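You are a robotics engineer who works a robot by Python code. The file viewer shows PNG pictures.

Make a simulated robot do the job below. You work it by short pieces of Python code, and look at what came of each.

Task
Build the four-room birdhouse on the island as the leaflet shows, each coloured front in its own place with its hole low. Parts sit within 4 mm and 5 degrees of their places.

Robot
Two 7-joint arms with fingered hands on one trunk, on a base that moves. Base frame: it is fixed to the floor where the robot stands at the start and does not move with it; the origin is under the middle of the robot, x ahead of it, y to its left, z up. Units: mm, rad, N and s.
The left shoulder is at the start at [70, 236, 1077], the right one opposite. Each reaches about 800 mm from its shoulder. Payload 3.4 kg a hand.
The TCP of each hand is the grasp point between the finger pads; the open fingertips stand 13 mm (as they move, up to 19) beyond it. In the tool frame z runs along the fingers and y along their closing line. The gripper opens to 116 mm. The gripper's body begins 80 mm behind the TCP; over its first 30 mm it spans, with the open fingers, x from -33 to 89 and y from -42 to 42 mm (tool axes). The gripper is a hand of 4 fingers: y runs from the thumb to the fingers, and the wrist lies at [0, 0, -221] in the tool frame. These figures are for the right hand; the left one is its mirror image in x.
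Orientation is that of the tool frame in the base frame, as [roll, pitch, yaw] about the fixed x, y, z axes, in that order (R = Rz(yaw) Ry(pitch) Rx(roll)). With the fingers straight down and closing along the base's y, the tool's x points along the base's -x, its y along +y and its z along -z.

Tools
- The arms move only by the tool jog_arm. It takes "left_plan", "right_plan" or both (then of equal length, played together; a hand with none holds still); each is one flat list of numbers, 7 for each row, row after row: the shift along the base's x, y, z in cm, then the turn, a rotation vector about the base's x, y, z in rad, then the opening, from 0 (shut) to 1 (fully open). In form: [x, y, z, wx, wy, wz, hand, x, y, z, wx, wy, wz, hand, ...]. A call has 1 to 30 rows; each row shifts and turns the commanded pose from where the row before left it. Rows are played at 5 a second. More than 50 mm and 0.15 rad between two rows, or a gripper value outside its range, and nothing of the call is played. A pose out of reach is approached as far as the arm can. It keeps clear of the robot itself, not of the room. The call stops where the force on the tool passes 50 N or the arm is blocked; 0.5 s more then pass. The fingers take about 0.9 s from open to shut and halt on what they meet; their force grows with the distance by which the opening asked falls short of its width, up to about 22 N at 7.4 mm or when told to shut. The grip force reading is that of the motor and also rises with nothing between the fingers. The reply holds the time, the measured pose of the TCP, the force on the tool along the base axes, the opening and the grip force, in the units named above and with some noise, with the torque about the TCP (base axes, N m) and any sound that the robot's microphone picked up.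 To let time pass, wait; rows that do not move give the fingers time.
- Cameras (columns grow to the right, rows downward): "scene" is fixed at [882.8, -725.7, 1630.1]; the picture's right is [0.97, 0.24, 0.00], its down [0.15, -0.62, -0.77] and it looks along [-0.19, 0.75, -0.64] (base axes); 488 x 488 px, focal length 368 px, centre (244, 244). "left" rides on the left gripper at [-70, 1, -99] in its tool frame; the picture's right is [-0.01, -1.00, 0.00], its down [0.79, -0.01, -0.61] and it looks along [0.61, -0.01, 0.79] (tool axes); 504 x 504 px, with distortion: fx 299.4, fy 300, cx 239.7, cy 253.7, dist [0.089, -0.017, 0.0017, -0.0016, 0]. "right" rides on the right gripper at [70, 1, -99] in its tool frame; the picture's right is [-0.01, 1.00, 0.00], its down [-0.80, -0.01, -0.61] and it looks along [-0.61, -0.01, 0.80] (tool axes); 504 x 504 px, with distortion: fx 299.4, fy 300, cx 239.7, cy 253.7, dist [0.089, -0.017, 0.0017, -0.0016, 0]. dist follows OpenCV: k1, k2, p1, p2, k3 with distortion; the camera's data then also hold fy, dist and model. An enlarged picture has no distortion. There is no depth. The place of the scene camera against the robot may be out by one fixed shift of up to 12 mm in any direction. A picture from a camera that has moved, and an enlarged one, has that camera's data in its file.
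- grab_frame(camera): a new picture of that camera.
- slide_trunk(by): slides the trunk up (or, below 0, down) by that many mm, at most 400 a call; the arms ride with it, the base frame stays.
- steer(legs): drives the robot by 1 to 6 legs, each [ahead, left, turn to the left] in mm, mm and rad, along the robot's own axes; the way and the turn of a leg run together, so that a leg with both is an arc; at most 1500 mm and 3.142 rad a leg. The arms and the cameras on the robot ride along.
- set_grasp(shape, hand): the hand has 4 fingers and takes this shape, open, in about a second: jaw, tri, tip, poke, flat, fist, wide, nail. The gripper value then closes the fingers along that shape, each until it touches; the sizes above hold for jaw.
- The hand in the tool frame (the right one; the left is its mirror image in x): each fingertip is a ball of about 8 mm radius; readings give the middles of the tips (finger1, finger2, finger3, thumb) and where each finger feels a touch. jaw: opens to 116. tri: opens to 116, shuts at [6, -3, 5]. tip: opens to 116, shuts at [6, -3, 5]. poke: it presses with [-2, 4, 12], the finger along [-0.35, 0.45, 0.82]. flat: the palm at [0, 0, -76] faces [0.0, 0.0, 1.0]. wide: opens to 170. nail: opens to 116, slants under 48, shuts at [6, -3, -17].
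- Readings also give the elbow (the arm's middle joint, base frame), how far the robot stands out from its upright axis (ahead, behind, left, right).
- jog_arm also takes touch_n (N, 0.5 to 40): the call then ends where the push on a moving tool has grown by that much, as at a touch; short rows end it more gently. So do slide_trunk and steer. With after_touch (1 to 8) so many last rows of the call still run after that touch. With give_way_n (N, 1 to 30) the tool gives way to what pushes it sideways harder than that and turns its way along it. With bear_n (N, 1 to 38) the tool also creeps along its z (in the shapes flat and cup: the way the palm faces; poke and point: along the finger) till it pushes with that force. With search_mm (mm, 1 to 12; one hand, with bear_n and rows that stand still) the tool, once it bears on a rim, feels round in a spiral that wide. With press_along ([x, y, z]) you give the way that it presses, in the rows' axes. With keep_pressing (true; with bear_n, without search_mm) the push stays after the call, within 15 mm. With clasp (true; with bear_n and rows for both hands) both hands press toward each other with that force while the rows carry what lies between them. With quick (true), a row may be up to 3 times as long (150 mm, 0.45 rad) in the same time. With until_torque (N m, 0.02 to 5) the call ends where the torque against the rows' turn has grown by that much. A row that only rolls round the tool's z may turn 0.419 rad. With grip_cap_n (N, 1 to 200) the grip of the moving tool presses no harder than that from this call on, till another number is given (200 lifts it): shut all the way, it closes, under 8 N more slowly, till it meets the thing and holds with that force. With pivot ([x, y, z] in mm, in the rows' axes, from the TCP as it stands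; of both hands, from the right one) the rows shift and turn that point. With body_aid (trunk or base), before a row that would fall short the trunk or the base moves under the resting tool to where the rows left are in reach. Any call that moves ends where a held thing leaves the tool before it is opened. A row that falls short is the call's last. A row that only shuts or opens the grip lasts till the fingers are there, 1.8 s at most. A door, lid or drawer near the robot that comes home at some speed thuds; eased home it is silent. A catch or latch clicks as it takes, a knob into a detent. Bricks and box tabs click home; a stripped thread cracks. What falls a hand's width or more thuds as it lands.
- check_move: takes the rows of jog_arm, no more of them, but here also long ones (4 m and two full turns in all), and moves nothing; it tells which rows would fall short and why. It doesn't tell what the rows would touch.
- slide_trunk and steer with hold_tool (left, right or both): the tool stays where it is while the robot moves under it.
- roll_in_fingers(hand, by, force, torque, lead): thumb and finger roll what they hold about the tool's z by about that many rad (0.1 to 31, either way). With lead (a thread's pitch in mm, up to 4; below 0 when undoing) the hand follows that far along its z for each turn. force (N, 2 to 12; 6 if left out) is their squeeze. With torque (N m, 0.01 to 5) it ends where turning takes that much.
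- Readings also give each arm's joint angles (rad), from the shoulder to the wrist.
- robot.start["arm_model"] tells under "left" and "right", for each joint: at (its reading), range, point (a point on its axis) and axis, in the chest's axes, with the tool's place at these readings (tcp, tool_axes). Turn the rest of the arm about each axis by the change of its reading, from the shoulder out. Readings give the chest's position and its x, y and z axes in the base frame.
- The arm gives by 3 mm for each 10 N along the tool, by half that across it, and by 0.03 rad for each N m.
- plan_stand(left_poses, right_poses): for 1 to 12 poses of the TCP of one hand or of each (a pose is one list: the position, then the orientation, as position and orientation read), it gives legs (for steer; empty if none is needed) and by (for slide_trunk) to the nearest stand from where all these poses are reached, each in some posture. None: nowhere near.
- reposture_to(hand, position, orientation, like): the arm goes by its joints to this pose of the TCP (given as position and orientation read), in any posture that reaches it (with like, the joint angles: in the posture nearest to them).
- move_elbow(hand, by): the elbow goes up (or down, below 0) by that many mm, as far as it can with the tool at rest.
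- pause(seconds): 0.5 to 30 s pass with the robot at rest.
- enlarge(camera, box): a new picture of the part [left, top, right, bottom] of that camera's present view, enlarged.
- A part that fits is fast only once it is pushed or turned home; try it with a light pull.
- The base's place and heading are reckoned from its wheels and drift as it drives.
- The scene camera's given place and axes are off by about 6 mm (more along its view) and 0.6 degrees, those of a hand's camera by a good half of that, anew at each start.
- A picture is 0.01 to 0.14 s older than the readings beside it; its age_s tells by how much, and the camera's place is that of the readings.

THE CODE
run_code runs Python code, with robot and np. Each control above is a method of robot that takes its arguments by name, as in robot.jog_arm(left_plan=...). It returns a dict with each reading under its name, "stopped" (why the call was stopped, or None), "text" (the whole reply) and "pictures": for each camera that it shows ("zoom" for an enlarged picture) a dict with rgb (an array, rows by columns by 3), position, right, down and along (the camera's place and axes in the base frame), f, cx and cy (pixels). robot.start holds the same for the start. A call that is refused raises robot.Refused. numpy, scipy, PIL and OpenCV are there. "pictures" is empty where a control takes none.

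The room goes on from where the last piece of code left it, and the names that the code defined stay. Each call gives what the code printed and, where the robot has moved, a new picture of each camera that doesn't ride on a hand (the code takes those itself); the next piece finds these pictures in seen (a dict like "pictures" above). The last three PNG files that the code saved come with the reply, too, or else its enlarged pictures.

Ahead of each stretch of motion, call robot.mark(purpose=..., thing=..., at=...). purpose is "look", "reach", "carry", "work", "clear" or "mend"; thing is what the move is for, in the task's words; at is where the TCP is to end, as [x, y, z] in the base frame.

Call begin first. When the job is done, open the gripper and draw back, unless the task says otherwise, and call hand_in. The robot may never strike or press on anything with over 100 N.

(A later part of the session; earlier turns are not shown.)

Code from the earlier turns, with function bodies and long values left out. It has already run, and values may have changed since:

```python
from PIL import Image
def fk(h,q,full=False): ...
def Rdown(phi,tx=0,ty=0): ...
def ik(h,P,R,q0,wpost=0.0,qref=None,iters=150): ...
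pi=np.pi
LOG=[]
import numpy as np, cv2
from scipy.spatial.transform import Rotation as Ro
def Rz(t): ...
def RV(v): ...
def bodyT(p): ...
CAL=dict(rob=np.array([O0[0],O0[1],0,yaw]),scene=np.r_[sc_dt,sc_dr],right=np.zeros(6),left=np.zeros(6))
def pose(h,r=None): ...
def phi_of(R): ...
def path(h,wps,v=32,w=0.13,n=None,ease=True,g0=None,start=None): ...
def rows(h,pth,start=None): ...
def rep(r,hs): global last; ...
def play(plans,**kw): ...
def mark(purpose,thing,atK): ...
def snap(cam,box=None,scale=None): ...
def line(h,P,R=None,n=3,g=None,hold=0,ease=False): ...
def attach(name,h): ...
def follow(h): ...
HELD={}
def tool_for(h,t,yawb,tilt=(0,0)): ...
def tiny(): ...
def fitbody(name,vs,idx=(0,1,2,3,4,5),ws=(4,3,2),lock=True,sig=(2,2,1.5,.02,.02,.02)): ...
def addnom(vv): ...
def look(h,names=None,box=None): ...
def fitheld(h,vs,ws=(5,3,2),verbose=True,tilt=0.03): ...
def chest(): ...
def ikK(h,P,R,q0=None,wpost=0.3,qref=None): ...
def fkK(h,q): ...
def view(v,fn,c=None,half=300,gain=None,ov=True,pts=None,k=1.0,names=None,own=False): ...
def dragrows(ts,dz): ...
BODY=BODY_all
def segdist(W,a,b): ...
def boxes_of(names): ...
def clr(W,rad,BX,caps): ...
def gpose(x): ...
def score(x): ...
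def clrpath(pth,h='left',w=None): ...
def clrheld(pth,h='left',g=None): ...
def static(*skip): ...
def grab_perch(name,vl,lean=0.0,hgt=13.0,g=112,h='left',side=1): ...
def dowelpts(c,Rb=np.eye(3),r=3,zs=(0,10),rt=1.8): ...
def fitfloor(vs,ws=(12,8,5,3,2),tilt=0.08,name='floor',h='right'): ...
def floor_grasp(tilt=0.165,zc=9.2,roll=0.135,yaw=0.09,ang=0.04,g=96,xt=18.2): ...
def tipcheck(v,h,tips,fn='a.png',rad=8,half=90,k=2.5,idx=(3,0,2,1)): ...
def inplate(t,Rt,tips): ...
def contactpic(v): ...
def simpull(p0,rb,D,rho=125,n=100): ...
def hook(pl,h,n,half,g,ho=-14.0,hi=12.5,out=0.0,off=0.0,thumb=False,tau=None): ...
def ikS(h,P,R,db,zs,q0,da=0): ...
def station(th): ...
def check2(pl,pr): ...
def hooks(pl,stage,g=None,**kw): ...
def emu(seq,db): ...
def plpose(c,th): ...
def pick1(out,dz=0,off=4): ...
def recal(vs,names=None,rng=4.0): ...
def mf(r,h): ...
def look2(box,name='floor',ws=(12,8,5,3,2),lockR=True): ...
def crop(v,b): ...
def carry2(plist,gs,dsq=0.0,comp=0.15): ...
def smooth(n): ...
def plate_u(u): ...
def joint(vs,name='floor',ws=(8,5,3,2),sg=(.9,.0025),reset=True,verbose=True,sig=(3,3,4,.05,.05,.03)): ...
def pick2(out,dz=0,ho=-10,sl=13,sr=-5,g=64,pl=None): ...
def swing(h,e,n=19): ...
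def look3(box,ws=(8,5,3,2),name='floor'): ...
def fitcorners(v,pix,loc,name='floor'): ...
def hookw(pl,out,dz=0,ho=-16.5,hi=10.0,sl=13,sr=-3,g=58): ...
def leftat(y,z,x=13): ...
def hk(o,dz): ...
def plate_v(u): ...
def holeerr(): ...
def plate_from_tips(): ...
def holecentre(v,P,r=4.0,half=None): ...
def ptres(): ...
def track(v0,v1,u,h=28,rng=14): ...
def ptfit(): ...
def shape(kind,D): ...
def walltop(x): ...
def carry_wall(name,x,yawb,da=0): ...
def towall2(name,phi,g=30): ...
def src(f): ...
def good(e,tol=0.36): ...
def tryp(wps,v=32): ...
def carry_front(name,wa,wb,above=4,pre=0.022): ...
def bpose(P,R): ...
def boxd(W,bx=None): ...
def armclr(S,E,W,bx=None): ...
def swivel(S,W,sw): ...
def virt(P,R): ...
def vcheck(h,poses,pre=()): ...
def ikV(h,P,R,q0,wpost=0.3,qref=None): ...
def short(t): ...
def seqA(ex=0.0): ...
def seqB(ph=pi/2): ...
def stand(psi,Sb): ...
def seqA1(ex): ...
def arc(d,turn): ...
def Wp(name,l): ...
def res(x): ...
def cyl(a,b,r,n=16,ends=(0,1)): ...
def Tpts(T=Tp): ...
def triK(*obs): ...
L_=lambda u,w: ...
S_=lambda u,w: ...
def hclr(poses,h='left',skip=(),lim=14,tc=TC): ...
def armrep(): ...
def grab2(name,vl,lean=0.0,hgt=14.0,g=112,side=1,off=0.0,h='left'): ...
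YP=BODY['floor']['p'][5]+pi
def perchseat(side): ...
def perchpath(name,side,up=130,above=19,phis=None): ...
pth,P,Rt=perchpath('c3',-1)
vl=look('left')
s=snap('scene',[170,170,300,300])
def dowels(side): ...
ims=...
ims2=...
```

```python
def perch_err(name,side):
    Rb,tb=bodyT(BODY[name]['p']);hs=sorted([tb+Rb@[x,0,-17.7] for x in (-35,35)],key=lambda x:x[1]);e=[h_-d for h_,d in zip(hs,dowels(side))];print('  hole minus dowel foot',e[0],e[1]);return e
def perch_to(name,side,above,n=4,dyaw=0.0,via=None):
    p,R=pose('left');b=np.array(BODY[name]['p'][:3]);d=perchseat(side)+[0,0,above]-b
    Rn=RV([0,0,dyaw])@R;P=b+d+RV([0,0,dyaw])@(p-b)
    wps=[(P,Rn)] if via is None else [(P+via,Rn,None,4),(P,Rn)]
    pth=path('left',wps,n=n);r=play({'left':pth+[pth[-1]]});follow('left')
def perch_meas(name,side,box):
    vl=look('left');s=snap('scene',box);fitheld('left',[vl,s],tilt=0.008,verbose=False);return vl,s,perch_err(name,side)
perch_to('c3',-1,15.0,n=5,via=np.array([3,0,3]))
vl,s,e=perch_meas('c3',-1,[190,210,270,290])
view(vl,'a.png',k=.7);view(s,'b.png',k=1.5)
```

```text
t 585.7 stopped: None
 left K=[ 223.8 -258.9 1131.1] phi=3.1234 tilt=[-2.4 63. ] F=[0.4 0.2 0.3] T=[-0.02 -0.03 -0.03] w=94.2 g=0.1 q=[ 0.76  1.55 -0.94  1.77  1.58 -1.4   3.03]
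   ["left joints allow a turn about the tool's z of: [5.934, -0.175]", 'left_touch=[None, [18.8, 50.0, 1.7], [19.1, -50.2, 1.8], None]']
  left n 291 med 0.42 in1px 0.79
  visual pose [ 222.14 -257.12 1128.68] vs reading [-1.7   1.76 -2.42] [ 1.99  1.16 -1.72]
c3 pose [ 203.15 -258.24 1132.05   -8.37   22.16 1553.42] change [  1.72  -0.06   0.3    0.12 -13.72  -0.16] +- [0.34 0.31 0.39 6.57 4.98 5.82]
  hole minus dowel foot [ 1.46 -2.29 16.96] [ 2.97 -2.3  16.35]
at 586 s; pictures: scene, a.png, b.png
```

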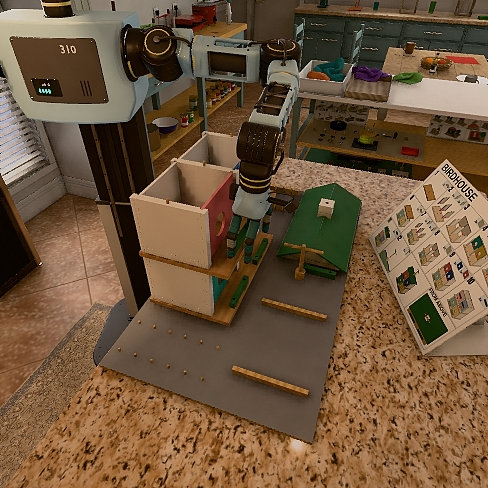

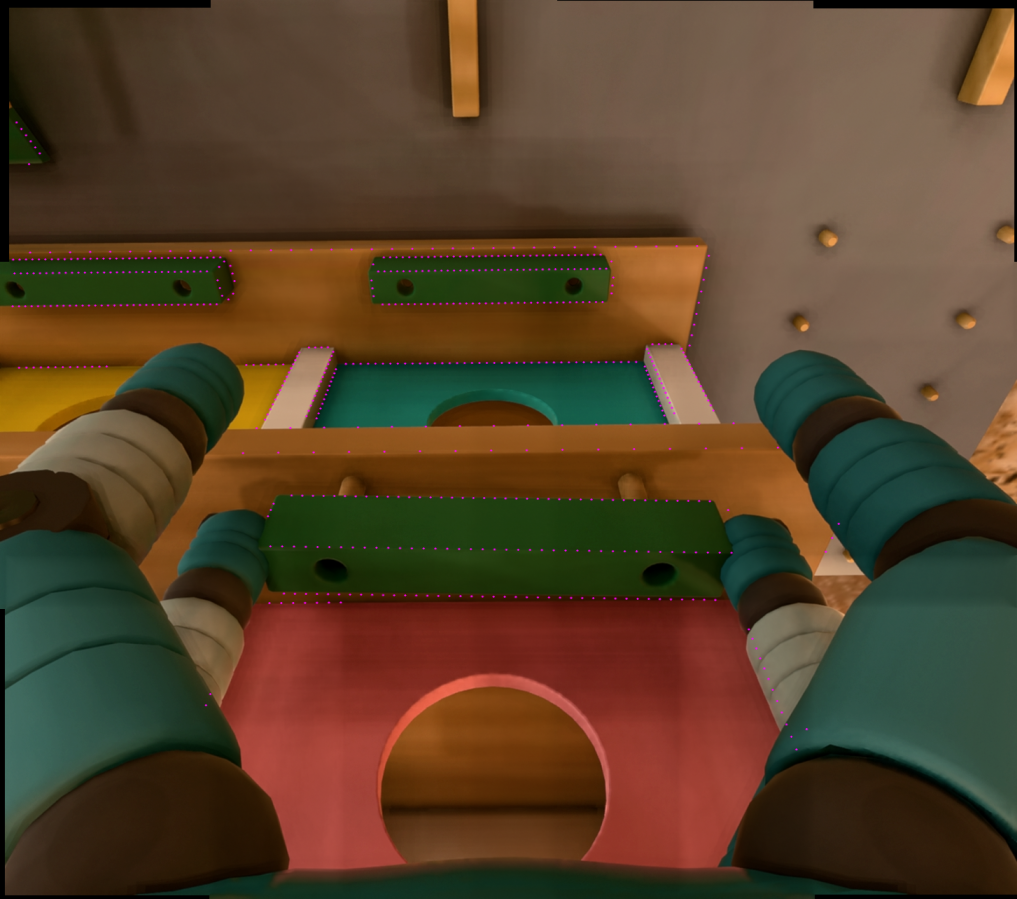

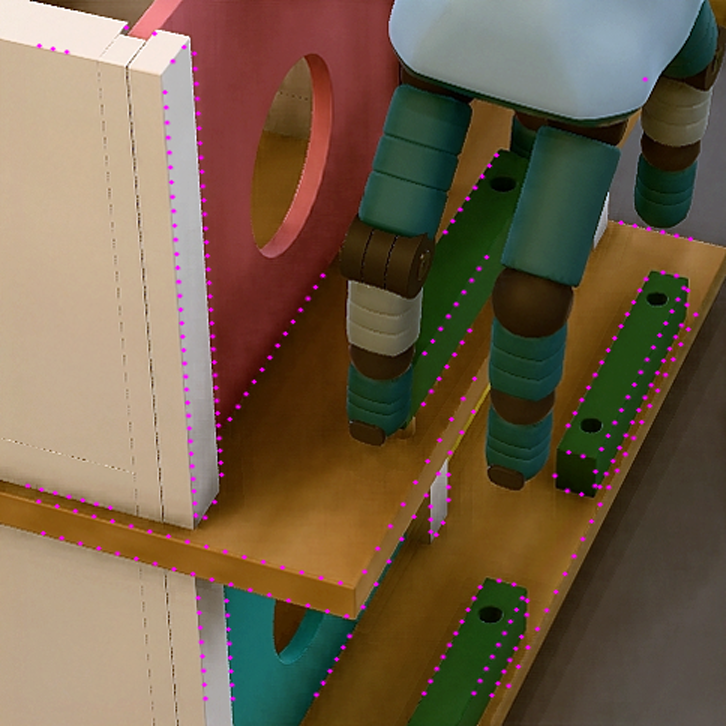

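```python
armrep();print(last['chest position'],last['trunk travel left (down, up)'])
r=robot.move_elbow(hand='left',by=45);rep(r,['left']);armrep();follow('left');print(r['stopped'],last['chest position'])
vl,s,e=perch_meas('c3',-1,[190,210,270,290])
view(vl,'a.png',k=.7)
```

```text
S [ -87.  -11. 1415.] E [ 183.   44. 1405.] W [ 238. -258. 1352.] clear [97. 78.]
[212.9, 170.9, 1416.9] [-938.0, 2.0]
t 586.1 stopped: None
 left K=[ 223.7 -258.6 1131.2] phi=3.1234 tilt=[-2.4 63. ] F=[-0.1  0.8 -1.3] T=[ 0.01  0.01 -0.08] w=93.5 g=0.1 q=[ 0.76  1.55 -0.94  1.77  1.58 -1.4   3.03]
   ['left hand out of reach, approached as far as the arm can: row 1', 'left_touch=[None, [18.3, 49.3, 2.4], [18.7, -50.2, 1.6], None]']
  S [ -87.  -11. 1415.] E [ 182.   40. 1405.] W [ 238. -258. 1352.] clear [96. 78.]
None [212.8, 171.1, 1416.9]
  left n 303 med 0.43 in1px 0.77
  visual pose [ 221.99 -256.84 1128.67] vs reading [-1.71  1.76 -2.54] [ 1.45  0.98 -1.73]
c3 pose [ 201.79 -257.59 1130.77  -10.24    8.38 1551.52] change [ -1.22   0.36  -1.38  -1.87 -13.78  -1.9 ] +- [0.2  0.25 0.21 5.93 4.65 5.53]
  hole minus dowel foot [ 0.28 -1.67 15.73] [ 1.92 -1.68 15.  ]
at 586 s; pictures: scene, a.png
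```

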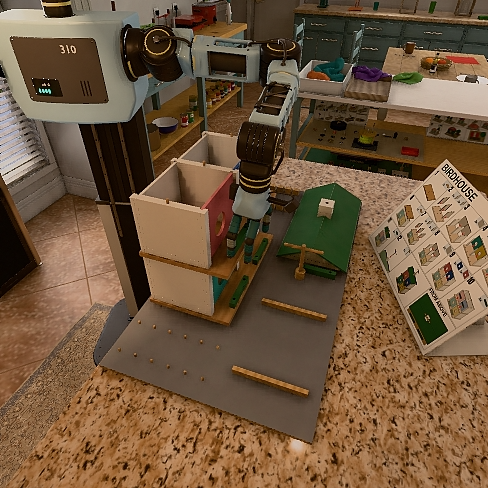

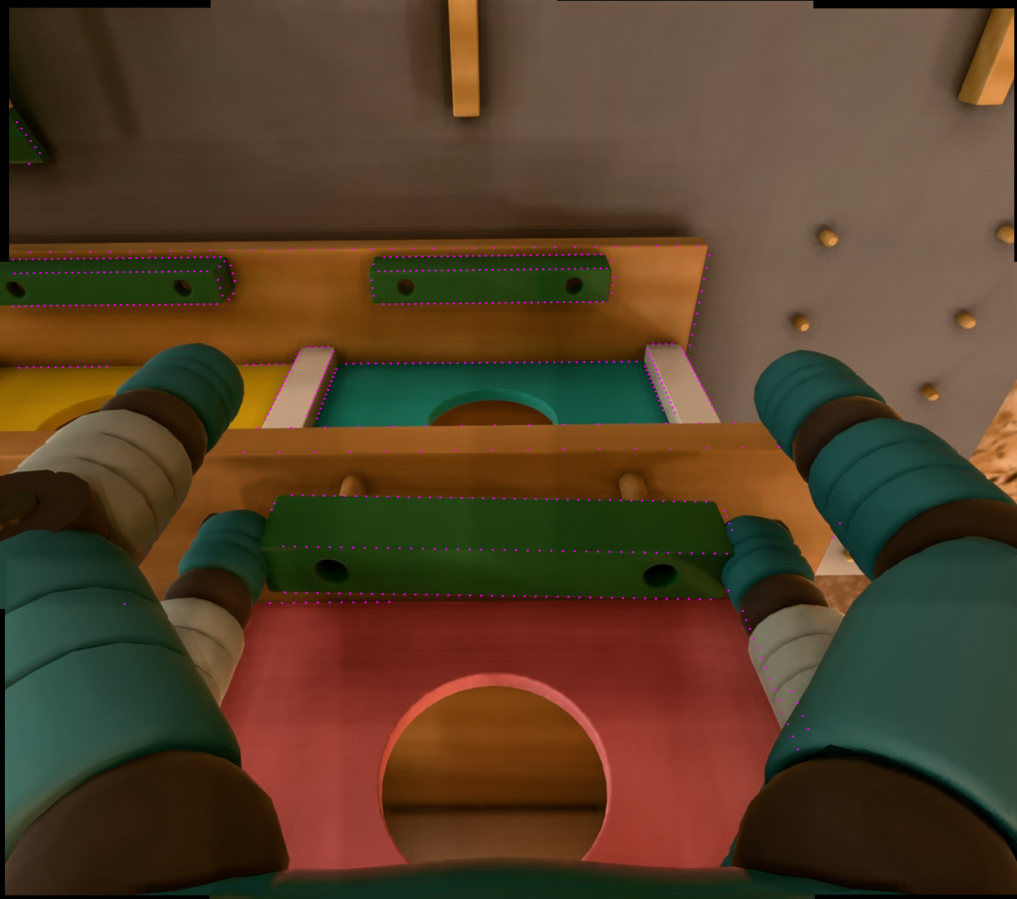

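```python
print(r['text']);print(type(LOG),len(LOG));print(LOG[-2] if not isinstance(LOG[-2],dict) else LOG[-2].get('text'))
q=np.array(last['left_joint angles']);p,R=pose('left')
Rc,tc=chest()
for dq in (0.15,0.3,0.45):
    qr=q+np.array([-1,0.6,0.4,0,0.4,0.6,-0.4])*dq
    o=ikK('left',p,R,q,0.3,qr);print(o[0].round(2),o[1],o[2],o[3].round())
tiny()
```

```text
clock: 586.1
left_position: [735.5, -136.5, 1133.2]
left_orientation: [-3.138, -0.063, 3.003]
left_force: [0.0, 0.8, -1.3]
left_wrist_torque: [0.01, 0.01, -0.08]
left_gripper_width: 93.5
left_grip_force: 0.1
left_shape: jaw
left_fingertips: [[-18.8, 54.9, 4.6], [19.4, 54.7, 4.9], [18.7, -56.4, 3.5], [-18.8, -54.9, 5.2]]
left_touch: [-, [18.3, 49.3, 2.4], [18.7, -50.2, 1.6], -]
left_joint angles: [0.756, 1.552, -0.937, 1.773, 1.585, -1.398, 3.03]
left_elbow: [729.6, 164.7, 1407.0]
left hand out of reach, approached as far as the arm can: row 1
right_position: [-35.1, -237.9, 1402.2]
right_orientation: [3.139, 0.009, -2.971]
right_force: [0.0, 0.1, 0.5]
right_wrist_torque: [-0.01, 0.01, 0.04]
right_gripper_width: 114.8
right_grip_force: 0.1
right_shape: jaw
right_fingertips: [[18.8, 65.1, 4.8], [-18.3, 66.2, 3.7], [-19.3, -65.3, 5.6], [18.3, -65.7, 3.7]]
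right_joint angles: [2.22, 1.295, -1.595, 1.984, 2.014, -2.03, -2.335]
right_elbow: [-242.4, -65.8, 1478.3]
trunk travel left (down, up): [-938.0, 2.0]
robot x, y, heading: [212.6, 174.2, -1.384]
stands out: [474.0, 263.0, 565.0, 556.0]
chest position: [212.8, 171.1, 1416.9]
chest axes: [[0.1808, -0.9835, -0.0018], [0.9835, 0.1808, -0.0004], [0.0007, -0.0017, 1.0]]
stops so far: 1
<class 'list'> 244
clock: 585.7
left_position: [735.6, -136.8, 1133.1]
left_orientation: [-3.138, -0.063, 3.003]
left_force: [0.4, 0.2, 0.3]
left_wrist_torque: [-0.02, -0.03, -0.03]
left_gripper_width: 94.2
left_grip_force: 0.1
left_shape: jaw
left_fingertips: [[-18.8, 54.9, 4.6], [19.6, 56.6, 4.8], [18.5, -54.9, 5.6], [-18.8, -54.9, 5.2]]
left_touch: [-, [18.8, 50.0, 1.7], [19.1, -50.2, 1.8], -]
left_joint angles: [0.756, 1.552, -0.937, 1.773, 1.583, -1.398, 3.03]
left_elbow: [731.6, 168.6, 1407.0]
right_position: [-34.9, -238.2, 1402.1]
right_orientation: [3.139, 0.007, -2.971]
right_force: [0.2, 0.2, 1.1]
right_wrist_torque: [0.03, 0.0, 0.01]
right_gripper_width: 114.8
right_grip_force: 0.1
right_shape: jaw
right_fingertips: [[18.8, 65.1, 4.8], [-18.3, 66.2, 3.7], [-19.3, -65.3, 5.6], [18.3, -65.7, 3.7]]
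right_joint angles: [2.22, 1.295, -1.595, 1.984, 2.014, -2.03, -2.335]
right_elbow: [-241.6, -67.0, 1478.4]
left joints allow a turn about the tool's z of: [5.934, -0.175]
trunk travel left (down, up): [-938.0, 2.0]
robot x, y, heading: [212.6, 174.2, -1.384]
stands out: [474.0, 263.0, 565.0, 556.0]
chest position: [212.9, 170.9, 1416.9]
chest axes: [[0.1808, -0.9835, -0.0019], [0.9835, 0.1808, -0.0004], [0.0008, -0.0018, 1.0]]
stops so far: 1
[ 0.66  1.54 -0.83  1.76  1.58 -1.41  3.  ] 0.0 0.024 [ 183.   38. 1403.]
[ 0.57  1.53 -0.73  1.76  1.57 -1.42  3.  ] 0.0 0.024 [ 183.   38. 1402.]
[ 0.48  1.53 -0.64  1.76  1.57 -1.42  3.  ] 0.0 0.024 [ 183.   38. 1400.]
at 586 s; pictures: none.png
```

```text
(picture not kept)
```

```python
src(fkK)
q0=np.array(last['left_joint angles']);Rc,tc=chest()
def fkW(q): P_,R_,pts,ax=fk('left',q,True);return Rc@P_+tc,Rc@R_,Rc@pts[3]+tc
p0,R0,_=fkW(q0)
def dev(qa,qb):
    D=np.array([np.r_[fkW(qa+(qb-qa)*t)[0]-p0,Ro.from_matrix(fkW(qa+(qb-qa)*t)[1]@R0.T).as_rotvec()*1000] for t in np.linspace(0,1,11)]);return D.min(0).round(1),D.max(0).round(1)
Rg_=RV([0,-0.015,0.023])@R0
for qr in ([0.3,1.75,-0.6,1.75,1.8,-1.2,2.85],[0,1.75,-0.3,1.75,1.8,-1.2,2.85],[-0.3,1.8,-0.1,1.75,1.9,-1.1,2.85],[0.2,1.9,-0.5,1.75,1.9,-1.0,2.8]):
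    q1_=ik('left',Rc.T@(p0-tc),Rc.T@Rg_,qr,0,None);print(q1_[0].round(2),round(q1_[1],1),round(q1_[2],3),fkW(q1_[0])[2].round(),dev(q0,q1_[0]))
tiny()
```

```text
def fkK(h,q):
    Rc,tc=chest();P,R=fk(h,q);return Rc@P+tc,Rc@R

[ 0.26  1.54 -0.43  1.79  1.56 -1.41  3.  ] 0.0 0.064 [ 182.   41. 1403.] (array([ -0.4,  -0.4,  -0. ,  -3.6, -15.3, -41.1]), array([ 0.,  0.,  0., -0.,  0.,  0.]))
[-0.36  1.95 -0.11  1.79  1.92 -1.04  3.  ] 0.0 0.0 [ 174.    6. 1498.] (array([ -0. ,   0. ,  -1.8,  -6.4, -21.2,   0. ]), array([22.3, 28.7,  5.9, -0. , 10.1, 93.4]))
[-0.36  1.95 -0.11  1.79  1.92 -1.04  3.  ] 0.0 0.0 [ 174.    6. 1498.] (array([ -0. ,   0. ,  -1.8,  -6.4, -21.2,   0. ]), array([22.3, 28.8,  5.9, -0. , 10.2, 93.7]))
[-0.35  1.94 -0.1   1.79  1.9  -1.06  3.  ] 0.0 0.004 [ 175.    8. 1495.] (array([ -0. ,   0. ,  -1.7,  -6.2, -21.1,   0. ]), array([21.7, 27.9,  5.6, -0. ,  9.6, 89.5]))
at 586 s; pictures: none.png
```

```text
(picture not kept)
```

```python
mark('carry','perch',perchseat(-1)+[20,0,0])
p,R=pose('left');r=play({'left':[(p+[0,0,4],R,94)]})
hd=last['robot x, y, heading'][2]-CAL['rob'][3];d=Rz(-hd)@[-42,0,0]
r=robot.steer(legs=[[float(d[0]),float(d[1]),0.0]],hold_tool='left');rep(r,['left']);print(r['stopped'],r['chest position']);armrep();follow('left')
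vl=snap('left');addnom(vl);vr=snap('right');addnom(vr);recal([vl,vr],rng=3.0);follow('left')
vl,s,e=perch_meas('c3',-1,[190,210,270,290])
view(vl,'a.png',k=.7)
```

```text
t 587.4 stopped: None
 left K=[ 223.8 -256.4 1133.6] phi=3.1254 tilt=[-0.6 63. ] F=[-1.3  0.2 -0.9] T=[-0.03 -0.01 -0.05] w=93.3 g=0.0 q=[ 0.73  1.55 -0.94  1.77  1.58 -1.38  3.03]
   ["left joints allow a turn about the tool's z of: [5.934, 0.0]", 'left_touch=[None, [19.1, 50.0, 1.5], [19.9, -50.4, 2.2], None]']
t 587.9 stopped: None
 left K=[ 224.2 -256.4 1133.9] phi=3.1244 tilt=[-1.5 65. ] F=[-0.4  0.2 -0.5] T=[-0.01 -0.01  0.  ] w=93.7 g=0.1 q=[ 0.74  1.54 -0.94  1.76  1.58 -1.38  3.03]
   ['cut short: leg 1', 'left_touch=[None, [19.0, 50.9, 1.7], [19.5, -49.6, 2.2], None]']
None [213.5, 170.7, 1427.2]
  S [ -86.  -11. 1425.] E [ 183.   41. 1415.] W [ 239. -256. 1354.] clear [106.  81.]
  left n 303 med 0.49 in1px 0.77
  right n 286 med 0.51 in1px 0.85
rob change [ 0.81 -0.92  0.    0.73] [array([-0.2, -0.4,  0.4, -0.3, -1. ,  0.8]), array([-0.1, -0. ,  0. , -0.2,  1.6,  0.9])]
  left n 298 med 0.47 in1px 0.77
  visual pose [ 222.25 -256.44 1132.74] vs reading [-0.88 -0.67 -1.16] [ 1.93 -0.65 -1.1 ]
c3 pose [ 201.46 -255.34 1134.15   -6.1     1.85 1555.1 ] change [ 0.23 -0.58  0.64  3.11 -8.51  3.36] +- [0.26 0.4  0.28 5.95 4.7  5.63]
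  hole minus dowel foot [ 0.18  0.65 18.96] [ 1.58  0.64 18.54]
at 588 s; pictures: scene, a.png
```

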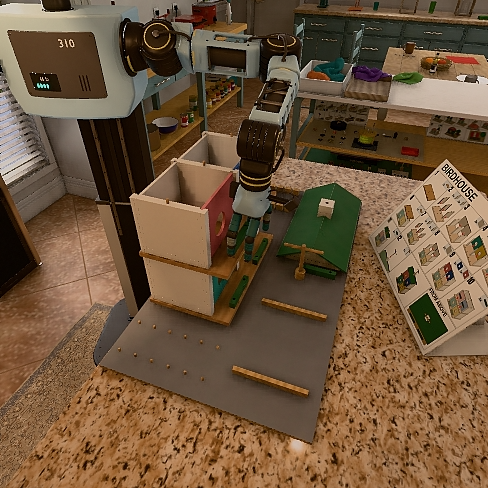

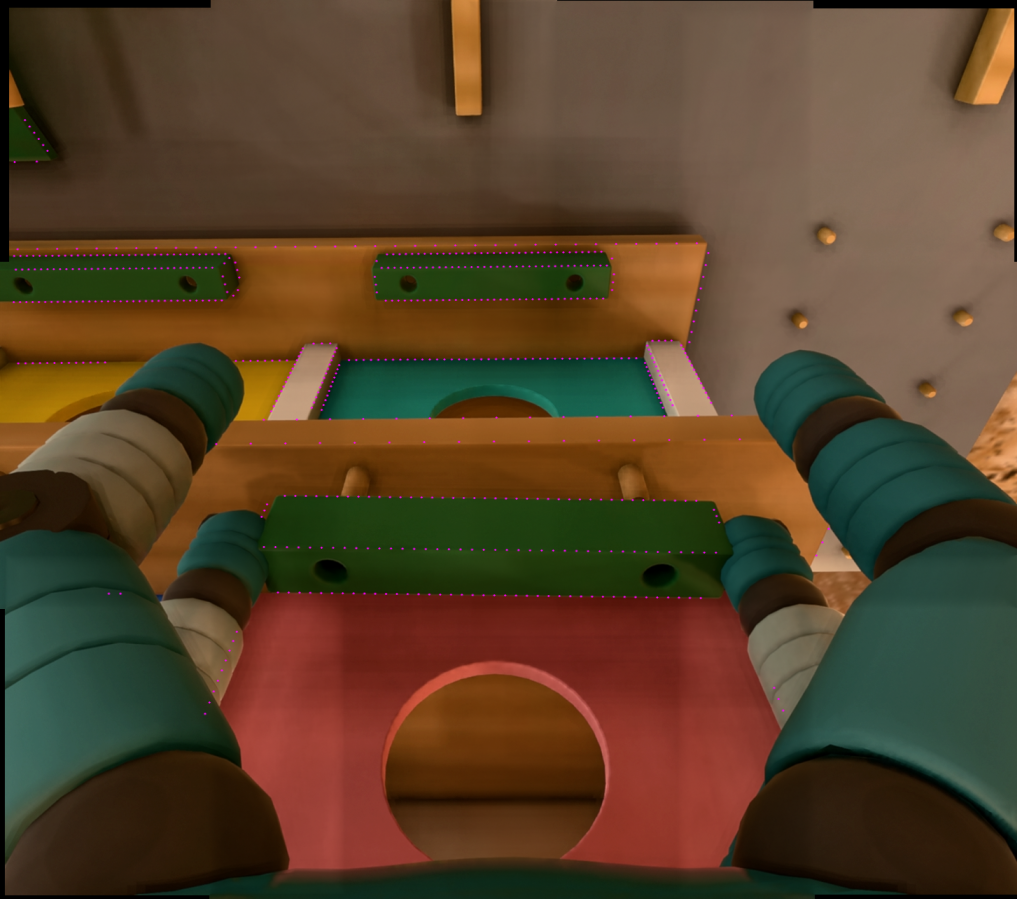

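```python
p,R=pose('left');d=-(e[0]+e[1])/2;d[2]+=13.2
r=play({'left':[(p+d*[0.7,0.7,0.5],R,94),(p+d,R,94),(p+d,R,94)]});follow('left')
vl,s,e=perch_meas('c3',-1,[190,210,270,290])
view(vl,'a.png',c=(700,760),half=(420,180),k=1.6)
```

```text
t 588.9 stopped: None
 left K=[ 222.9 -256.9 1127.9] phi=3.1126 tilt=[-2.5 73. ] F=[-0.4 -0.5  1.5] T=[ 0.    0.   -0.02] w=95.0 g=0.0 q=[ 0.73  1.54 -0.94  1.75  1.58 -1.37  3.  ]
   ["left joints allow a turn about the tool's z of: [5.934, 0.0]", 'left_touch=[None, [18.9, 50.4, 2.1], [19.3, -49.6, 1.8], None]']
  left n 331 med 0.45 in1px 0.77
  visual pose [ 223.67 -256.64 1127.13] vs reading [ 0.79  0.27 -0.77] [0.63 0.44 1.08]
c3 pose [ 203.   -256.93 1128.34   -6.97    3.2  1544.94] change [ 1.8  -0.69  0.02  0.87 -6.77  0.68] +- [0.25 0.29 0.27 5.77 4.99 5.54]
  hole minus dowel foot [ 1.35 -0.95 13.19] [ 3.45 -0.97 12.69]
a.png offset 280 580 k 1.6
at 589 s; pictures: scene, a.png
```

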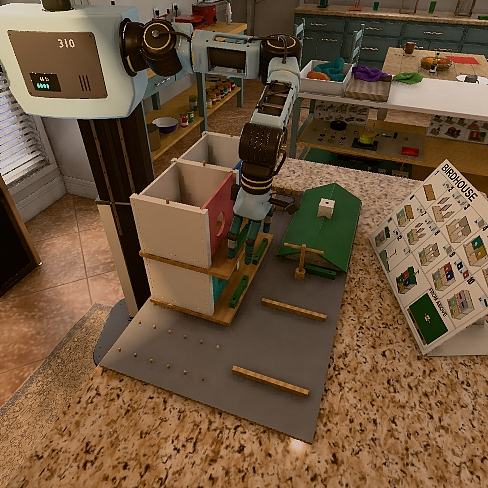

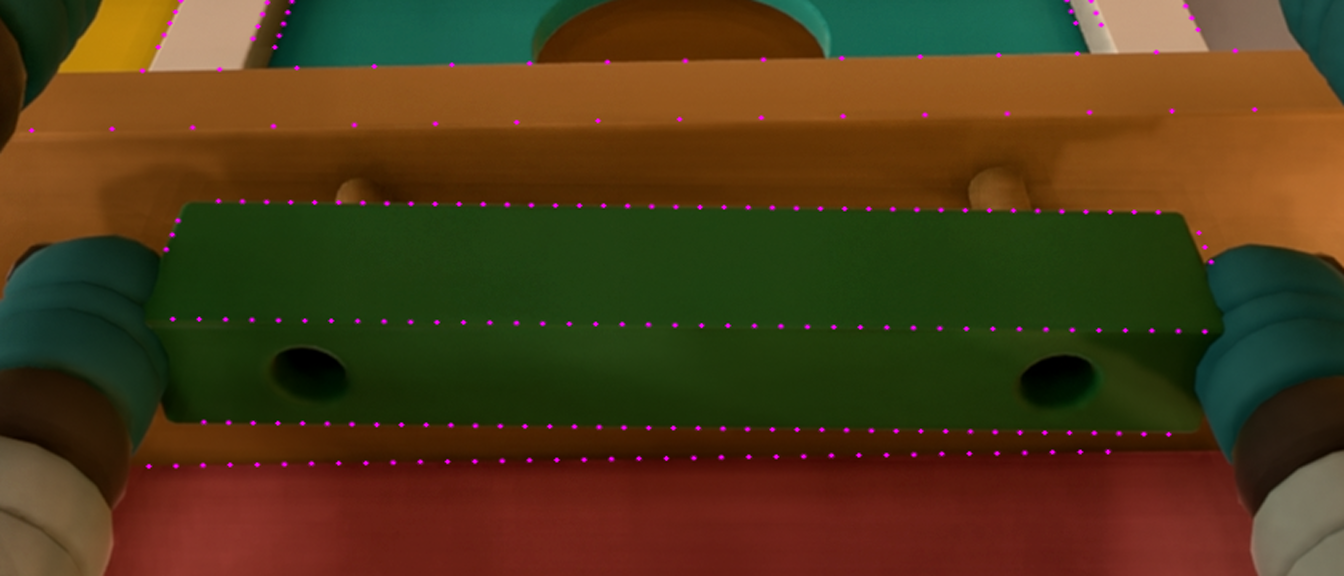

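```python
mark('mend','perch',perchseat(-1)+[20,0,20])
p,R=pose('left');r=play({'left':[(p+[0,0,5],RV([0,0,-0.085])@R,94)]*2});print(r['chest position'])
hd=last['robot x, y, heading'][2]-CAL['rob'][3];d=Rz(-hd)@[-42,0,0]
r=robot.steer(legs=[[float(d[0]),float(d[1]),0.0]],hold_tool='left');rep(r,['left']);print(r['stopped'],r['chest position']);armrep();follow('left')
vl=snap('left');addnom(vl);vr=snap('right');addnom(vr);recal([vl,vr],rng=3.0);follow('left')
vl,s,e=perch_meas('c3',-1,[190,210,270,290])
view(vl,'a.png',k=.7)
```

```text
t 589.7 stopped: None
 left K=[ 222.  -256.2 1133.5] phi=3.0396 tilt=[ 9.  62.4] F=[ 0.2  0.2 -0.1] T=[-0.03 -0.03 -0.02] w=94.0 g=0.1 q=[ 0.74  1.53 -0.93  1.76  1.57 -1.4   2.95]
   ["left joints allow a turn about the tool's z of: [5.934, 0.0]", 'left_touch=[None, [19.1, 50.7, 1.8], [18.7, -49.8, 2.3], None]']
[213.4, 170.8, 1427.2]
t 591.9 stopped: None
 left K=[ 222.1 -256.1 1133.4] phi=3.0416 tilt=[ 8.9 62.4] F=[ 0.4  0.1 -0.4] T=[ 0.04  0.01 -0.03] w=93.9 g=0.1 q=[ 0.75  1.49 -0.91  1.59  1.57 -1.43  2.81]
   ['left_touch=[None, [18.8, 49.6, 2.0], [19.0, -49.7, 2.2], None]']
None [172.6, 175.5, 1430.2]
  S [-129.  -11. 1428.] E [ 143.   28. 1403.] W [ 236. -258. 1354.] clear [96. 79.]
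  left n 332 med 0.43 in1px 0.77
  right n 267 med 0.5 in1px 0.82
rob change [-0.16 -0.19  0.    0.24] [array([-0.2, -0.5,  0.5, -1.7,  1.2,  2.9]), array([-0.1,  0.1, -0.1, -0.9,  0.5,  0.4])]
  left n 331 med 0.44 in1px 0.77
  visual pose [ 221.08 -256.93 1132.34] vs reading [-1.06 -0.99 -1.06] [-1.37  1.12 -0.88]
c3 pose [ 199.92 -255.59 1133.34    0.02   -4.99 1468.21] change [-2.4  -1.04 -0.29  0.62  1.99 -4.97] +- [0.21 0.25 0.23 6.11 4.77 5.91]
  hole minus dowel foot [-4.27  0.69 17.92] [ 3.19  0.32 17.96]
at 592 s; pictures: scene, a.png
```

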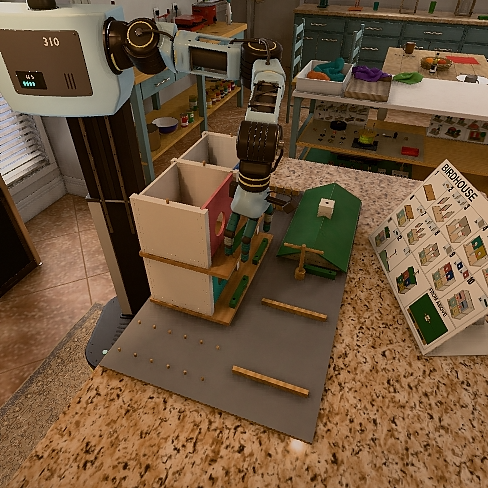

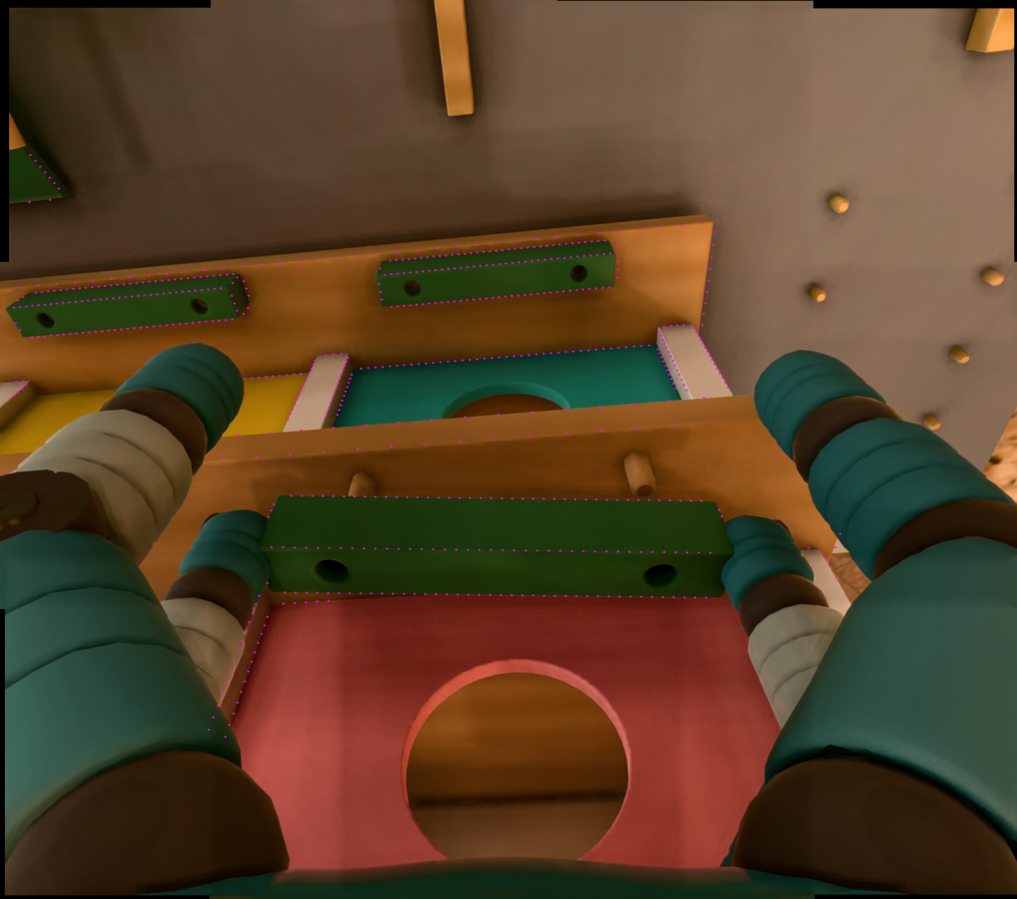

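```python
mark('carry','perch',perchseat(-1)+[20,0,0])
def perch_align(name,side,above,lean,n=3):
    p,R=pose('left');b=np.array(BODY[name]['p'][:3]);dy=(YP-BODY[name]['p'][5]+pi/2)%pi-pi/2
    Rn=RV([0,lean,0])@Rdown(phi_of(R)+dy);P=perchseat(side)+[0,0,above]+Rn@R.T@(p-b)
    r=play({'left':line('left',P,Rn,n=n,hold=1)});follow('left');BODY[name]['p'][3]=BODY[name]['p'][4]=0.0;attach(name,'left')
perch_align('c3',-1,14.0,0.042)
vl,s,e=perch_meas('c3',-1,[190,210,270,290])
view(vl,'a.png',c=(700,760),half=(420,180),k=1.6)
```

```text
t 593.0 stopped: None
 left K=[ 222.2 -254.3 1129.7] phi=-3.1348 tilt=[-3.9 44. ] F=[ 0.3  0.7 -0.3] T=[-0.    0.03  0.02] w=94.0 g=0.0 q=[ 0.73  1.51 -0.92  1.61  1.56 -1.39  2.93]
   ["left joints allow a turn about the tool's z of: [5.934, 0.0]", 'left_touch=[None, [18.8, 50.5, 2.1], [19.1, -49.8, 2.0], None]']
  left n 310 med 0.48 in1px 0.76
  visual pose [ 222.27 -255.46 1128.37] vs reading [ 0.02 -1.14 -1.33] [ 2.63  0.47 -1.47]
c3 pose [ 201.22 -256.65 1128.96    0.24  -14.96 1572.58] change [  1.1   -0.31  -0.27   0.24 -14.96  -2.98] +- [0.18 0.22 0.2  5.84 4.81 5.43]
  hole minus dowel foot [ 0.85 -0.55 13.56] [ 1.03 -0.55 13.57]
a.png offset 280 580 k 1.6
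at 593 s; pictures: scene, a.png
```

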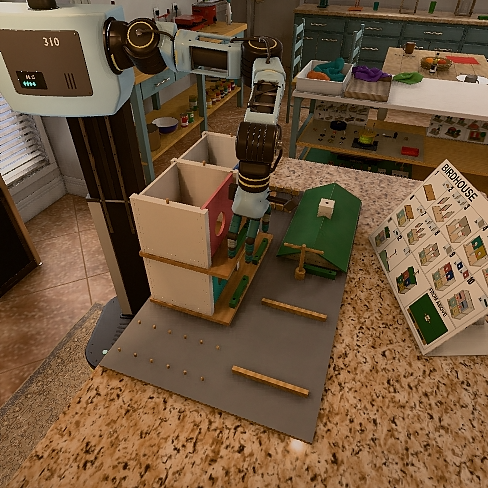

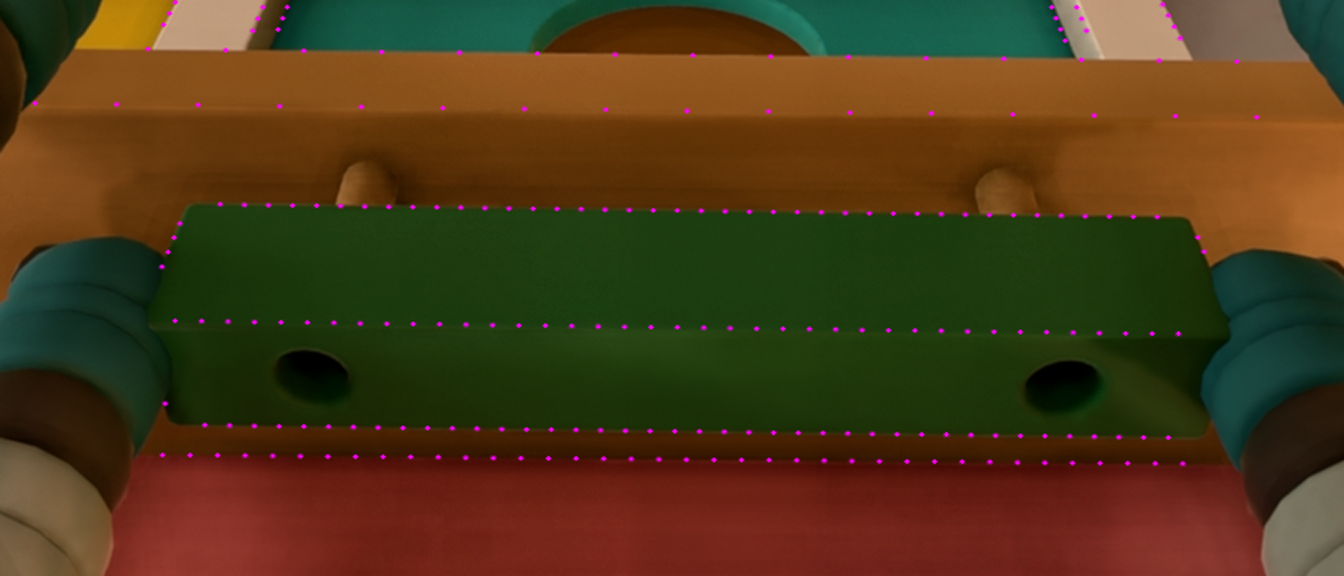

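```python
def perch_down(name,side,e,left=1.3):
    p,R=pose('left');d=-(e[0]+e[1])/2;D=-d[2]-left;d[2]=0;d*=0.8
    mark('work','perch',p+d-[0,0,D])
    r=play({'left':[(p+d-[0,0,z],R,94) for z in (0.6,2.2,4.5,7.5,10,D)]},touch_n=2.0);follow('left');return r
r=perch_down('c3',-1,e)
vl,s,e=perch_meas('c3',-1,[190,210,270,290])
view(vl,'a.png',c=(700,760),half=(420,180),k=1.6);view(s,'b.png',k=1.5)
```

```text
t 594.6 stopped: None
 left K=[ 223.1 -253.8 1115.9] phi=-3.1348 tilt=[-3.9 44. ] F=[ 0.   0.  -0.7] T=[-0.01 -0.    0.  ] w=94.6 g=0.1 q=[ 0.71  1.5  -0.93  1.6   1.55 -1.36  2.93]
   ["left joints allow a turn about the tool's z of: [5.934, 0.0]", 'left_touch=[None, [18.6, 49.7, 2.0], [18.9, -49.6, 2.6], None]']
  left n 336 med 0.39 in1px 0.77
  visual pose [ 221.16 -254.95 1116.4 ] vs reading [-1.94 -1.13  0.49] [ 1.64  0.07 -2.14]
c3 pose [ 204.18 -258.2  1116.77   -0.42  -15.31 1571.53] change [ 2.11 -2.05  1.61 -0.66 -0.35 -1.06] +- [0.42 0.32 0.55 7.03 7.89 5.82]
  hole minus dowel foot [ 3.78 -2.11  1.39] [ 4.03 -2.11  1.36]
a.png offset 280 580 k 1.6
at 595 s; pictures: scene, a.png, b.png
```

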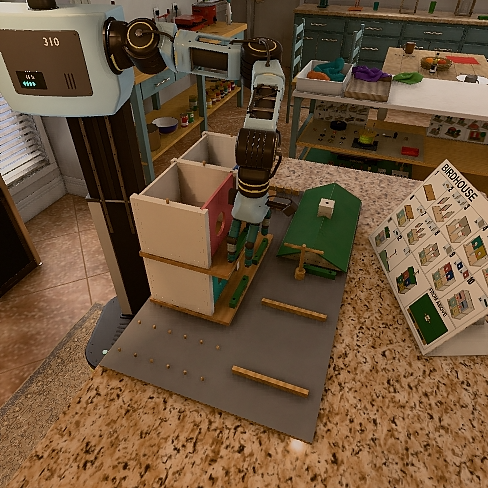

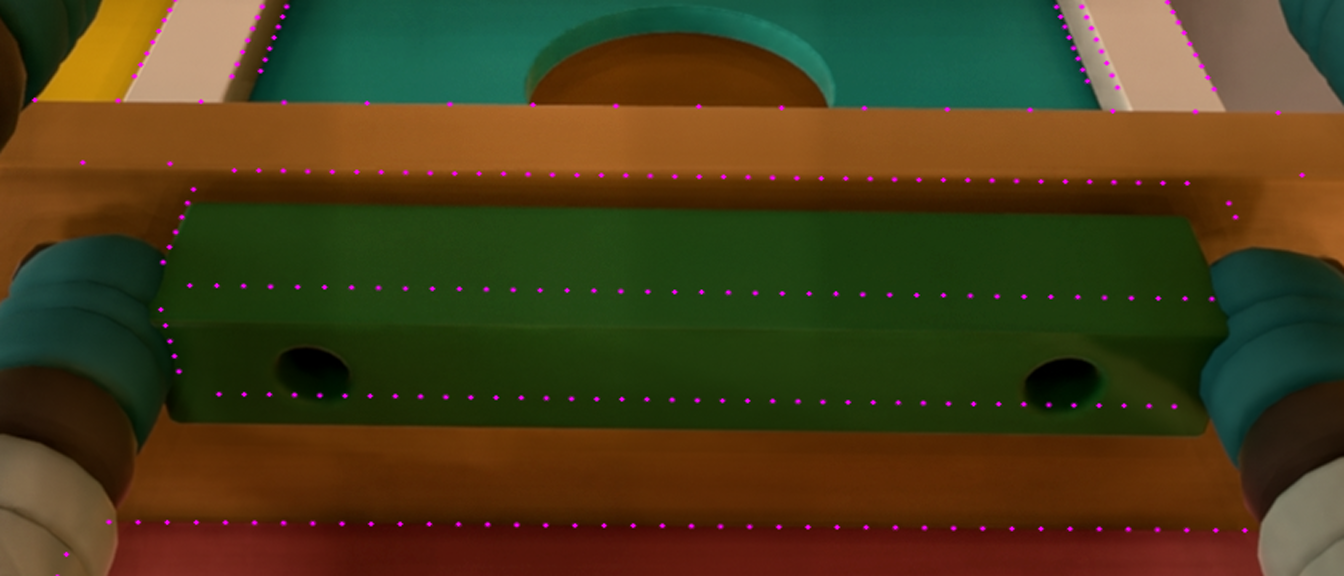

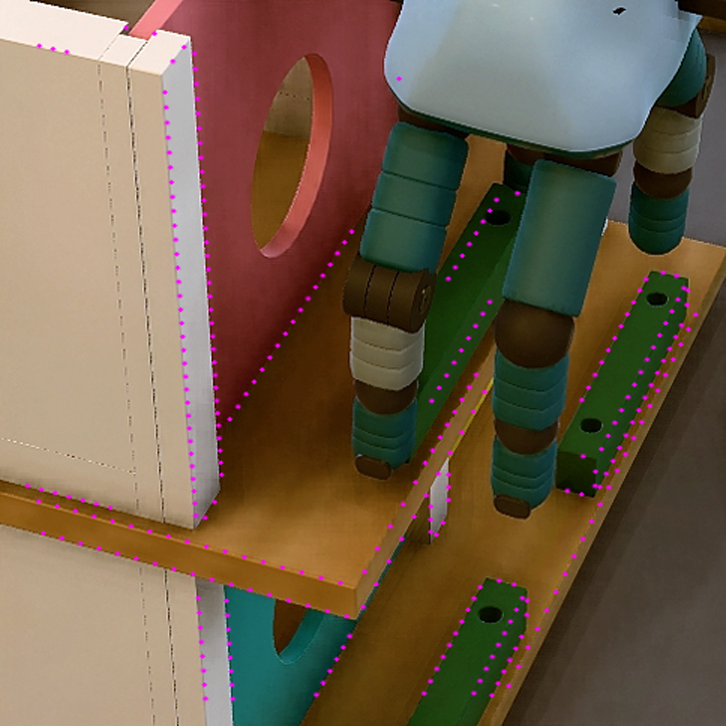

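```python
BODY['c3']['p'][:]=[*(perchseat(-1)+[0,0,1.4]),0,0,YP]
fitbody('c3',[vl,s],lock=False,idx=(0,1,2,5),sig=(1,1,1,.01,.01,.02))
print(perch_err('c3',-1))
assert np.linalg.norm(np.array(BODY['c3']['p'][:2])-perchseat(-1)[:2])<1.5
p,R=pose('left');mark('clear','perch',p+[0,0,40])
r=play({'left':[(p,R,104),(p,R,116),(p,R,116),(p,R,116)]});HELD.pop('left');print(r.get('left_touch'))
vl=look('left',names=static('c3'));s=snap('scene',[190,210,270,290]);BODY['c3']['p'][2]=perchseat(-1)[2]
fitbody('c3',[vl,s],lock=False,idx=(0,1,2,5),sig=(1,1,1,.01,.01,.02))
view(vl,'a.png',c=(700,760),half=(450,180),k=1.6);view(s,'b.png',k=1.5)
```

```text
left n 100 med 0.25 in1px 0.85
  scene n 31 med 0.39 in1px 1.0
c3 [ 200.53 -256.27 1117.06    0.      0.   1570.78] +- [0.21 0.2  0.24 1.64]
  hole minus dowel foot [-0.17 -0.18  1.66] [ 0.13 -0.18  1.66]
[array([-0.17, -0.18,  1.66]), array([ 0.13, -0.18,  1.66])]
t 596.5 stopped: None
 left K=[ 222.3 -253.1 1116.5] phi=-3.1348 tilt=[-3.9 44. ] F=[-0.   0.1  0.4] T=[-0.01 -0.03 -0.02] w=115.6 g=0.1 q=[ 0.71  1.5  -0.93  1.61  1.55 -1.36  2.93]
   ["left joints allow a turn about the tool's z of: [5.934, 0.0]", 'left_mean force=[-0.23, -0.5, 0.59]']
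None
  left n 358 med 0.38 in1px 0.77
  visual pose [ 221.58 -254.04 1115.94] vs reading [-0.73 -0.93 -0.56] [ 2.2   0.28 -2.25]
  left n 125 med 0.56 in1px 0.7
  scene n 34 med 0.49 in1px 1.0
c3 [ 200.27 -256.16 1114.74    0.      0.   1579.31] +- [0.11 0.07 0.12 1.8 ]
a.png offset 250 580 k 1.6
at 596 s; pictures: scene, a.png, b.png
```

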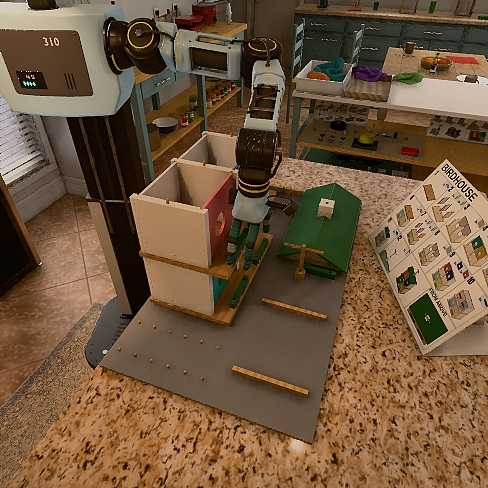

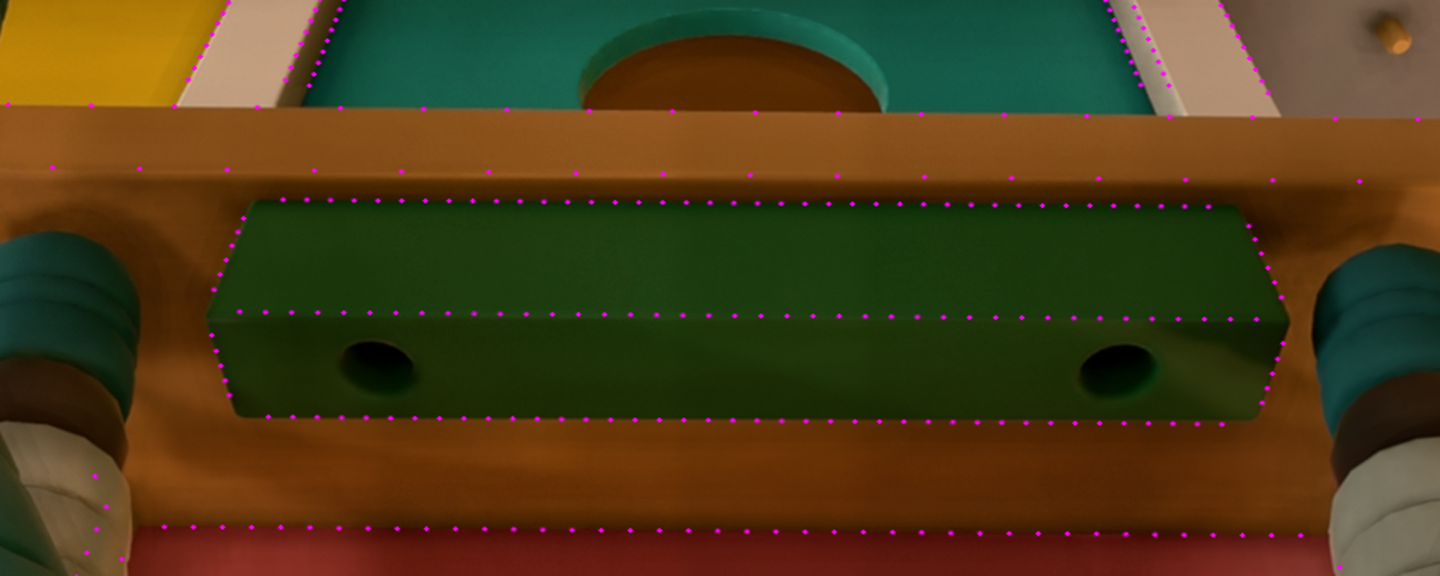

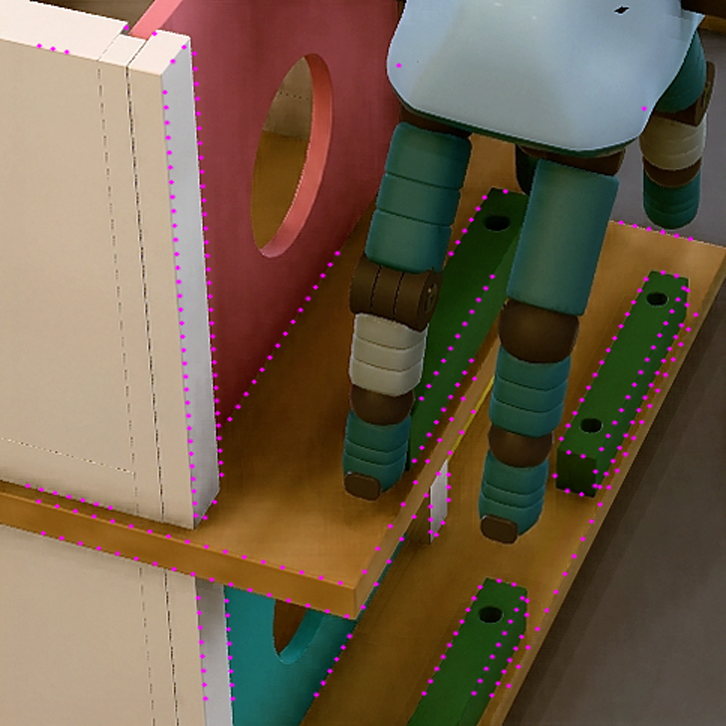

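```python
def spin_path(h,wps,phis,n,g=None,lean0=None):
    """positions along wps (no turn), heading and opening interpolated by row"""
    p,R=pose(h);pp=path(h,[(w[0],R,None,w[1]) for w in wps],n=n);return pp
p,R=pose('left');N=24
pp=path('left',[(p+[0,0,26],R,None,10),([305,-215,1150],R,None,40),([335,0,1085],R,None,40),([339,52,1040],R,None,12),([339,54,1010],R)],n=N)
ph0=phi_of(R)%(2*pi)
pth=[]
for i,(a,_,_) in enumerate(pp):
    f=np.clip((i-3)/(N-6),0,1);ph=ph0+(-pi/2+0.01-ph0)*f
    lean=RV(Ro.from_matrix(R@Rdown(ph0).T).as_rotvec()*np.clip(1-(i-1)/2,0,1))
    pth.append((a,lean@Rdown(ph),float(116*np.clip(1-(i-5)/10,0,1))))
for a,b,g in pth: print(a.round(),round(phi_of(b),2),round(g))
print(hclr(pth,lim=25))
push=[(np.array([339-0.01*d,54+d,1010.]),pth[-1][1],0) for d in (5,10,16,23,31,39,46,52,55.5)]
print(robot.check_move(left_plan=rows('left',pth+push[-1:]))['text'])
tiny()
```

```text
[ 222. -253. 1122.] -3.13 116
[ 223. -253. 1136.] -3.13 116
[ 237. -246. 1144.] -3.13 116
[ 255. -238. 1145.] -3.13 116
[ 273. -230. 1147.] 2.89 116
[ 289. -219. 1147.] 2.63 116
[ 301. -204. 1145.] 2.36 104
[ 308. -186. 1141.] 2.1 93
[ 312. -168. 1136.] 1.84 81
[ 314. -149. 1130.] 1.58 70
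[ 317. -131. 1125.] 1.32 58
[ 319. -112. 1119.] 1.06 46
[ 322.  -94. 1113.] 0.79 35
[ 325.  -75. 1108.] 0.53 23
[ 327.  -57. 1102.] 0.27 12
[ 330.  -38. 1097.] 0.01 0
[ 332.  -20. 1090.] -0.25 0
[ 334.   -2. 1082.] -0.51 0
[ 336.   14. 1072.] -0.78 0
[ 337.   30. 1059.] -1.04 0
[ 338.   44. 1047.] -1.3 0
[ 339.   53. 1029.] -1.56 0
[ 339.   54. 1016.] -1.56 0
[ 339.   54. 1010.] -1.56 0
{'floor': 12.4, 'red': 18.1, 'c3': 5.8, 'roof': 9.9}
every row is in reach
left fingertips at the last pose, as now bent (base frame): [[831.0, 240.0, 1009.0], [828.0, 202.0, 1008.0], [956.0, 188.0, 1007.0], [962.0, 224.0, 1007.0]]
at 596 s; pictures: scene, none.png
```

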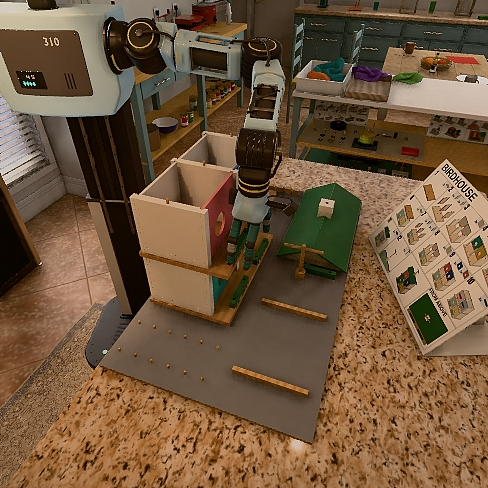

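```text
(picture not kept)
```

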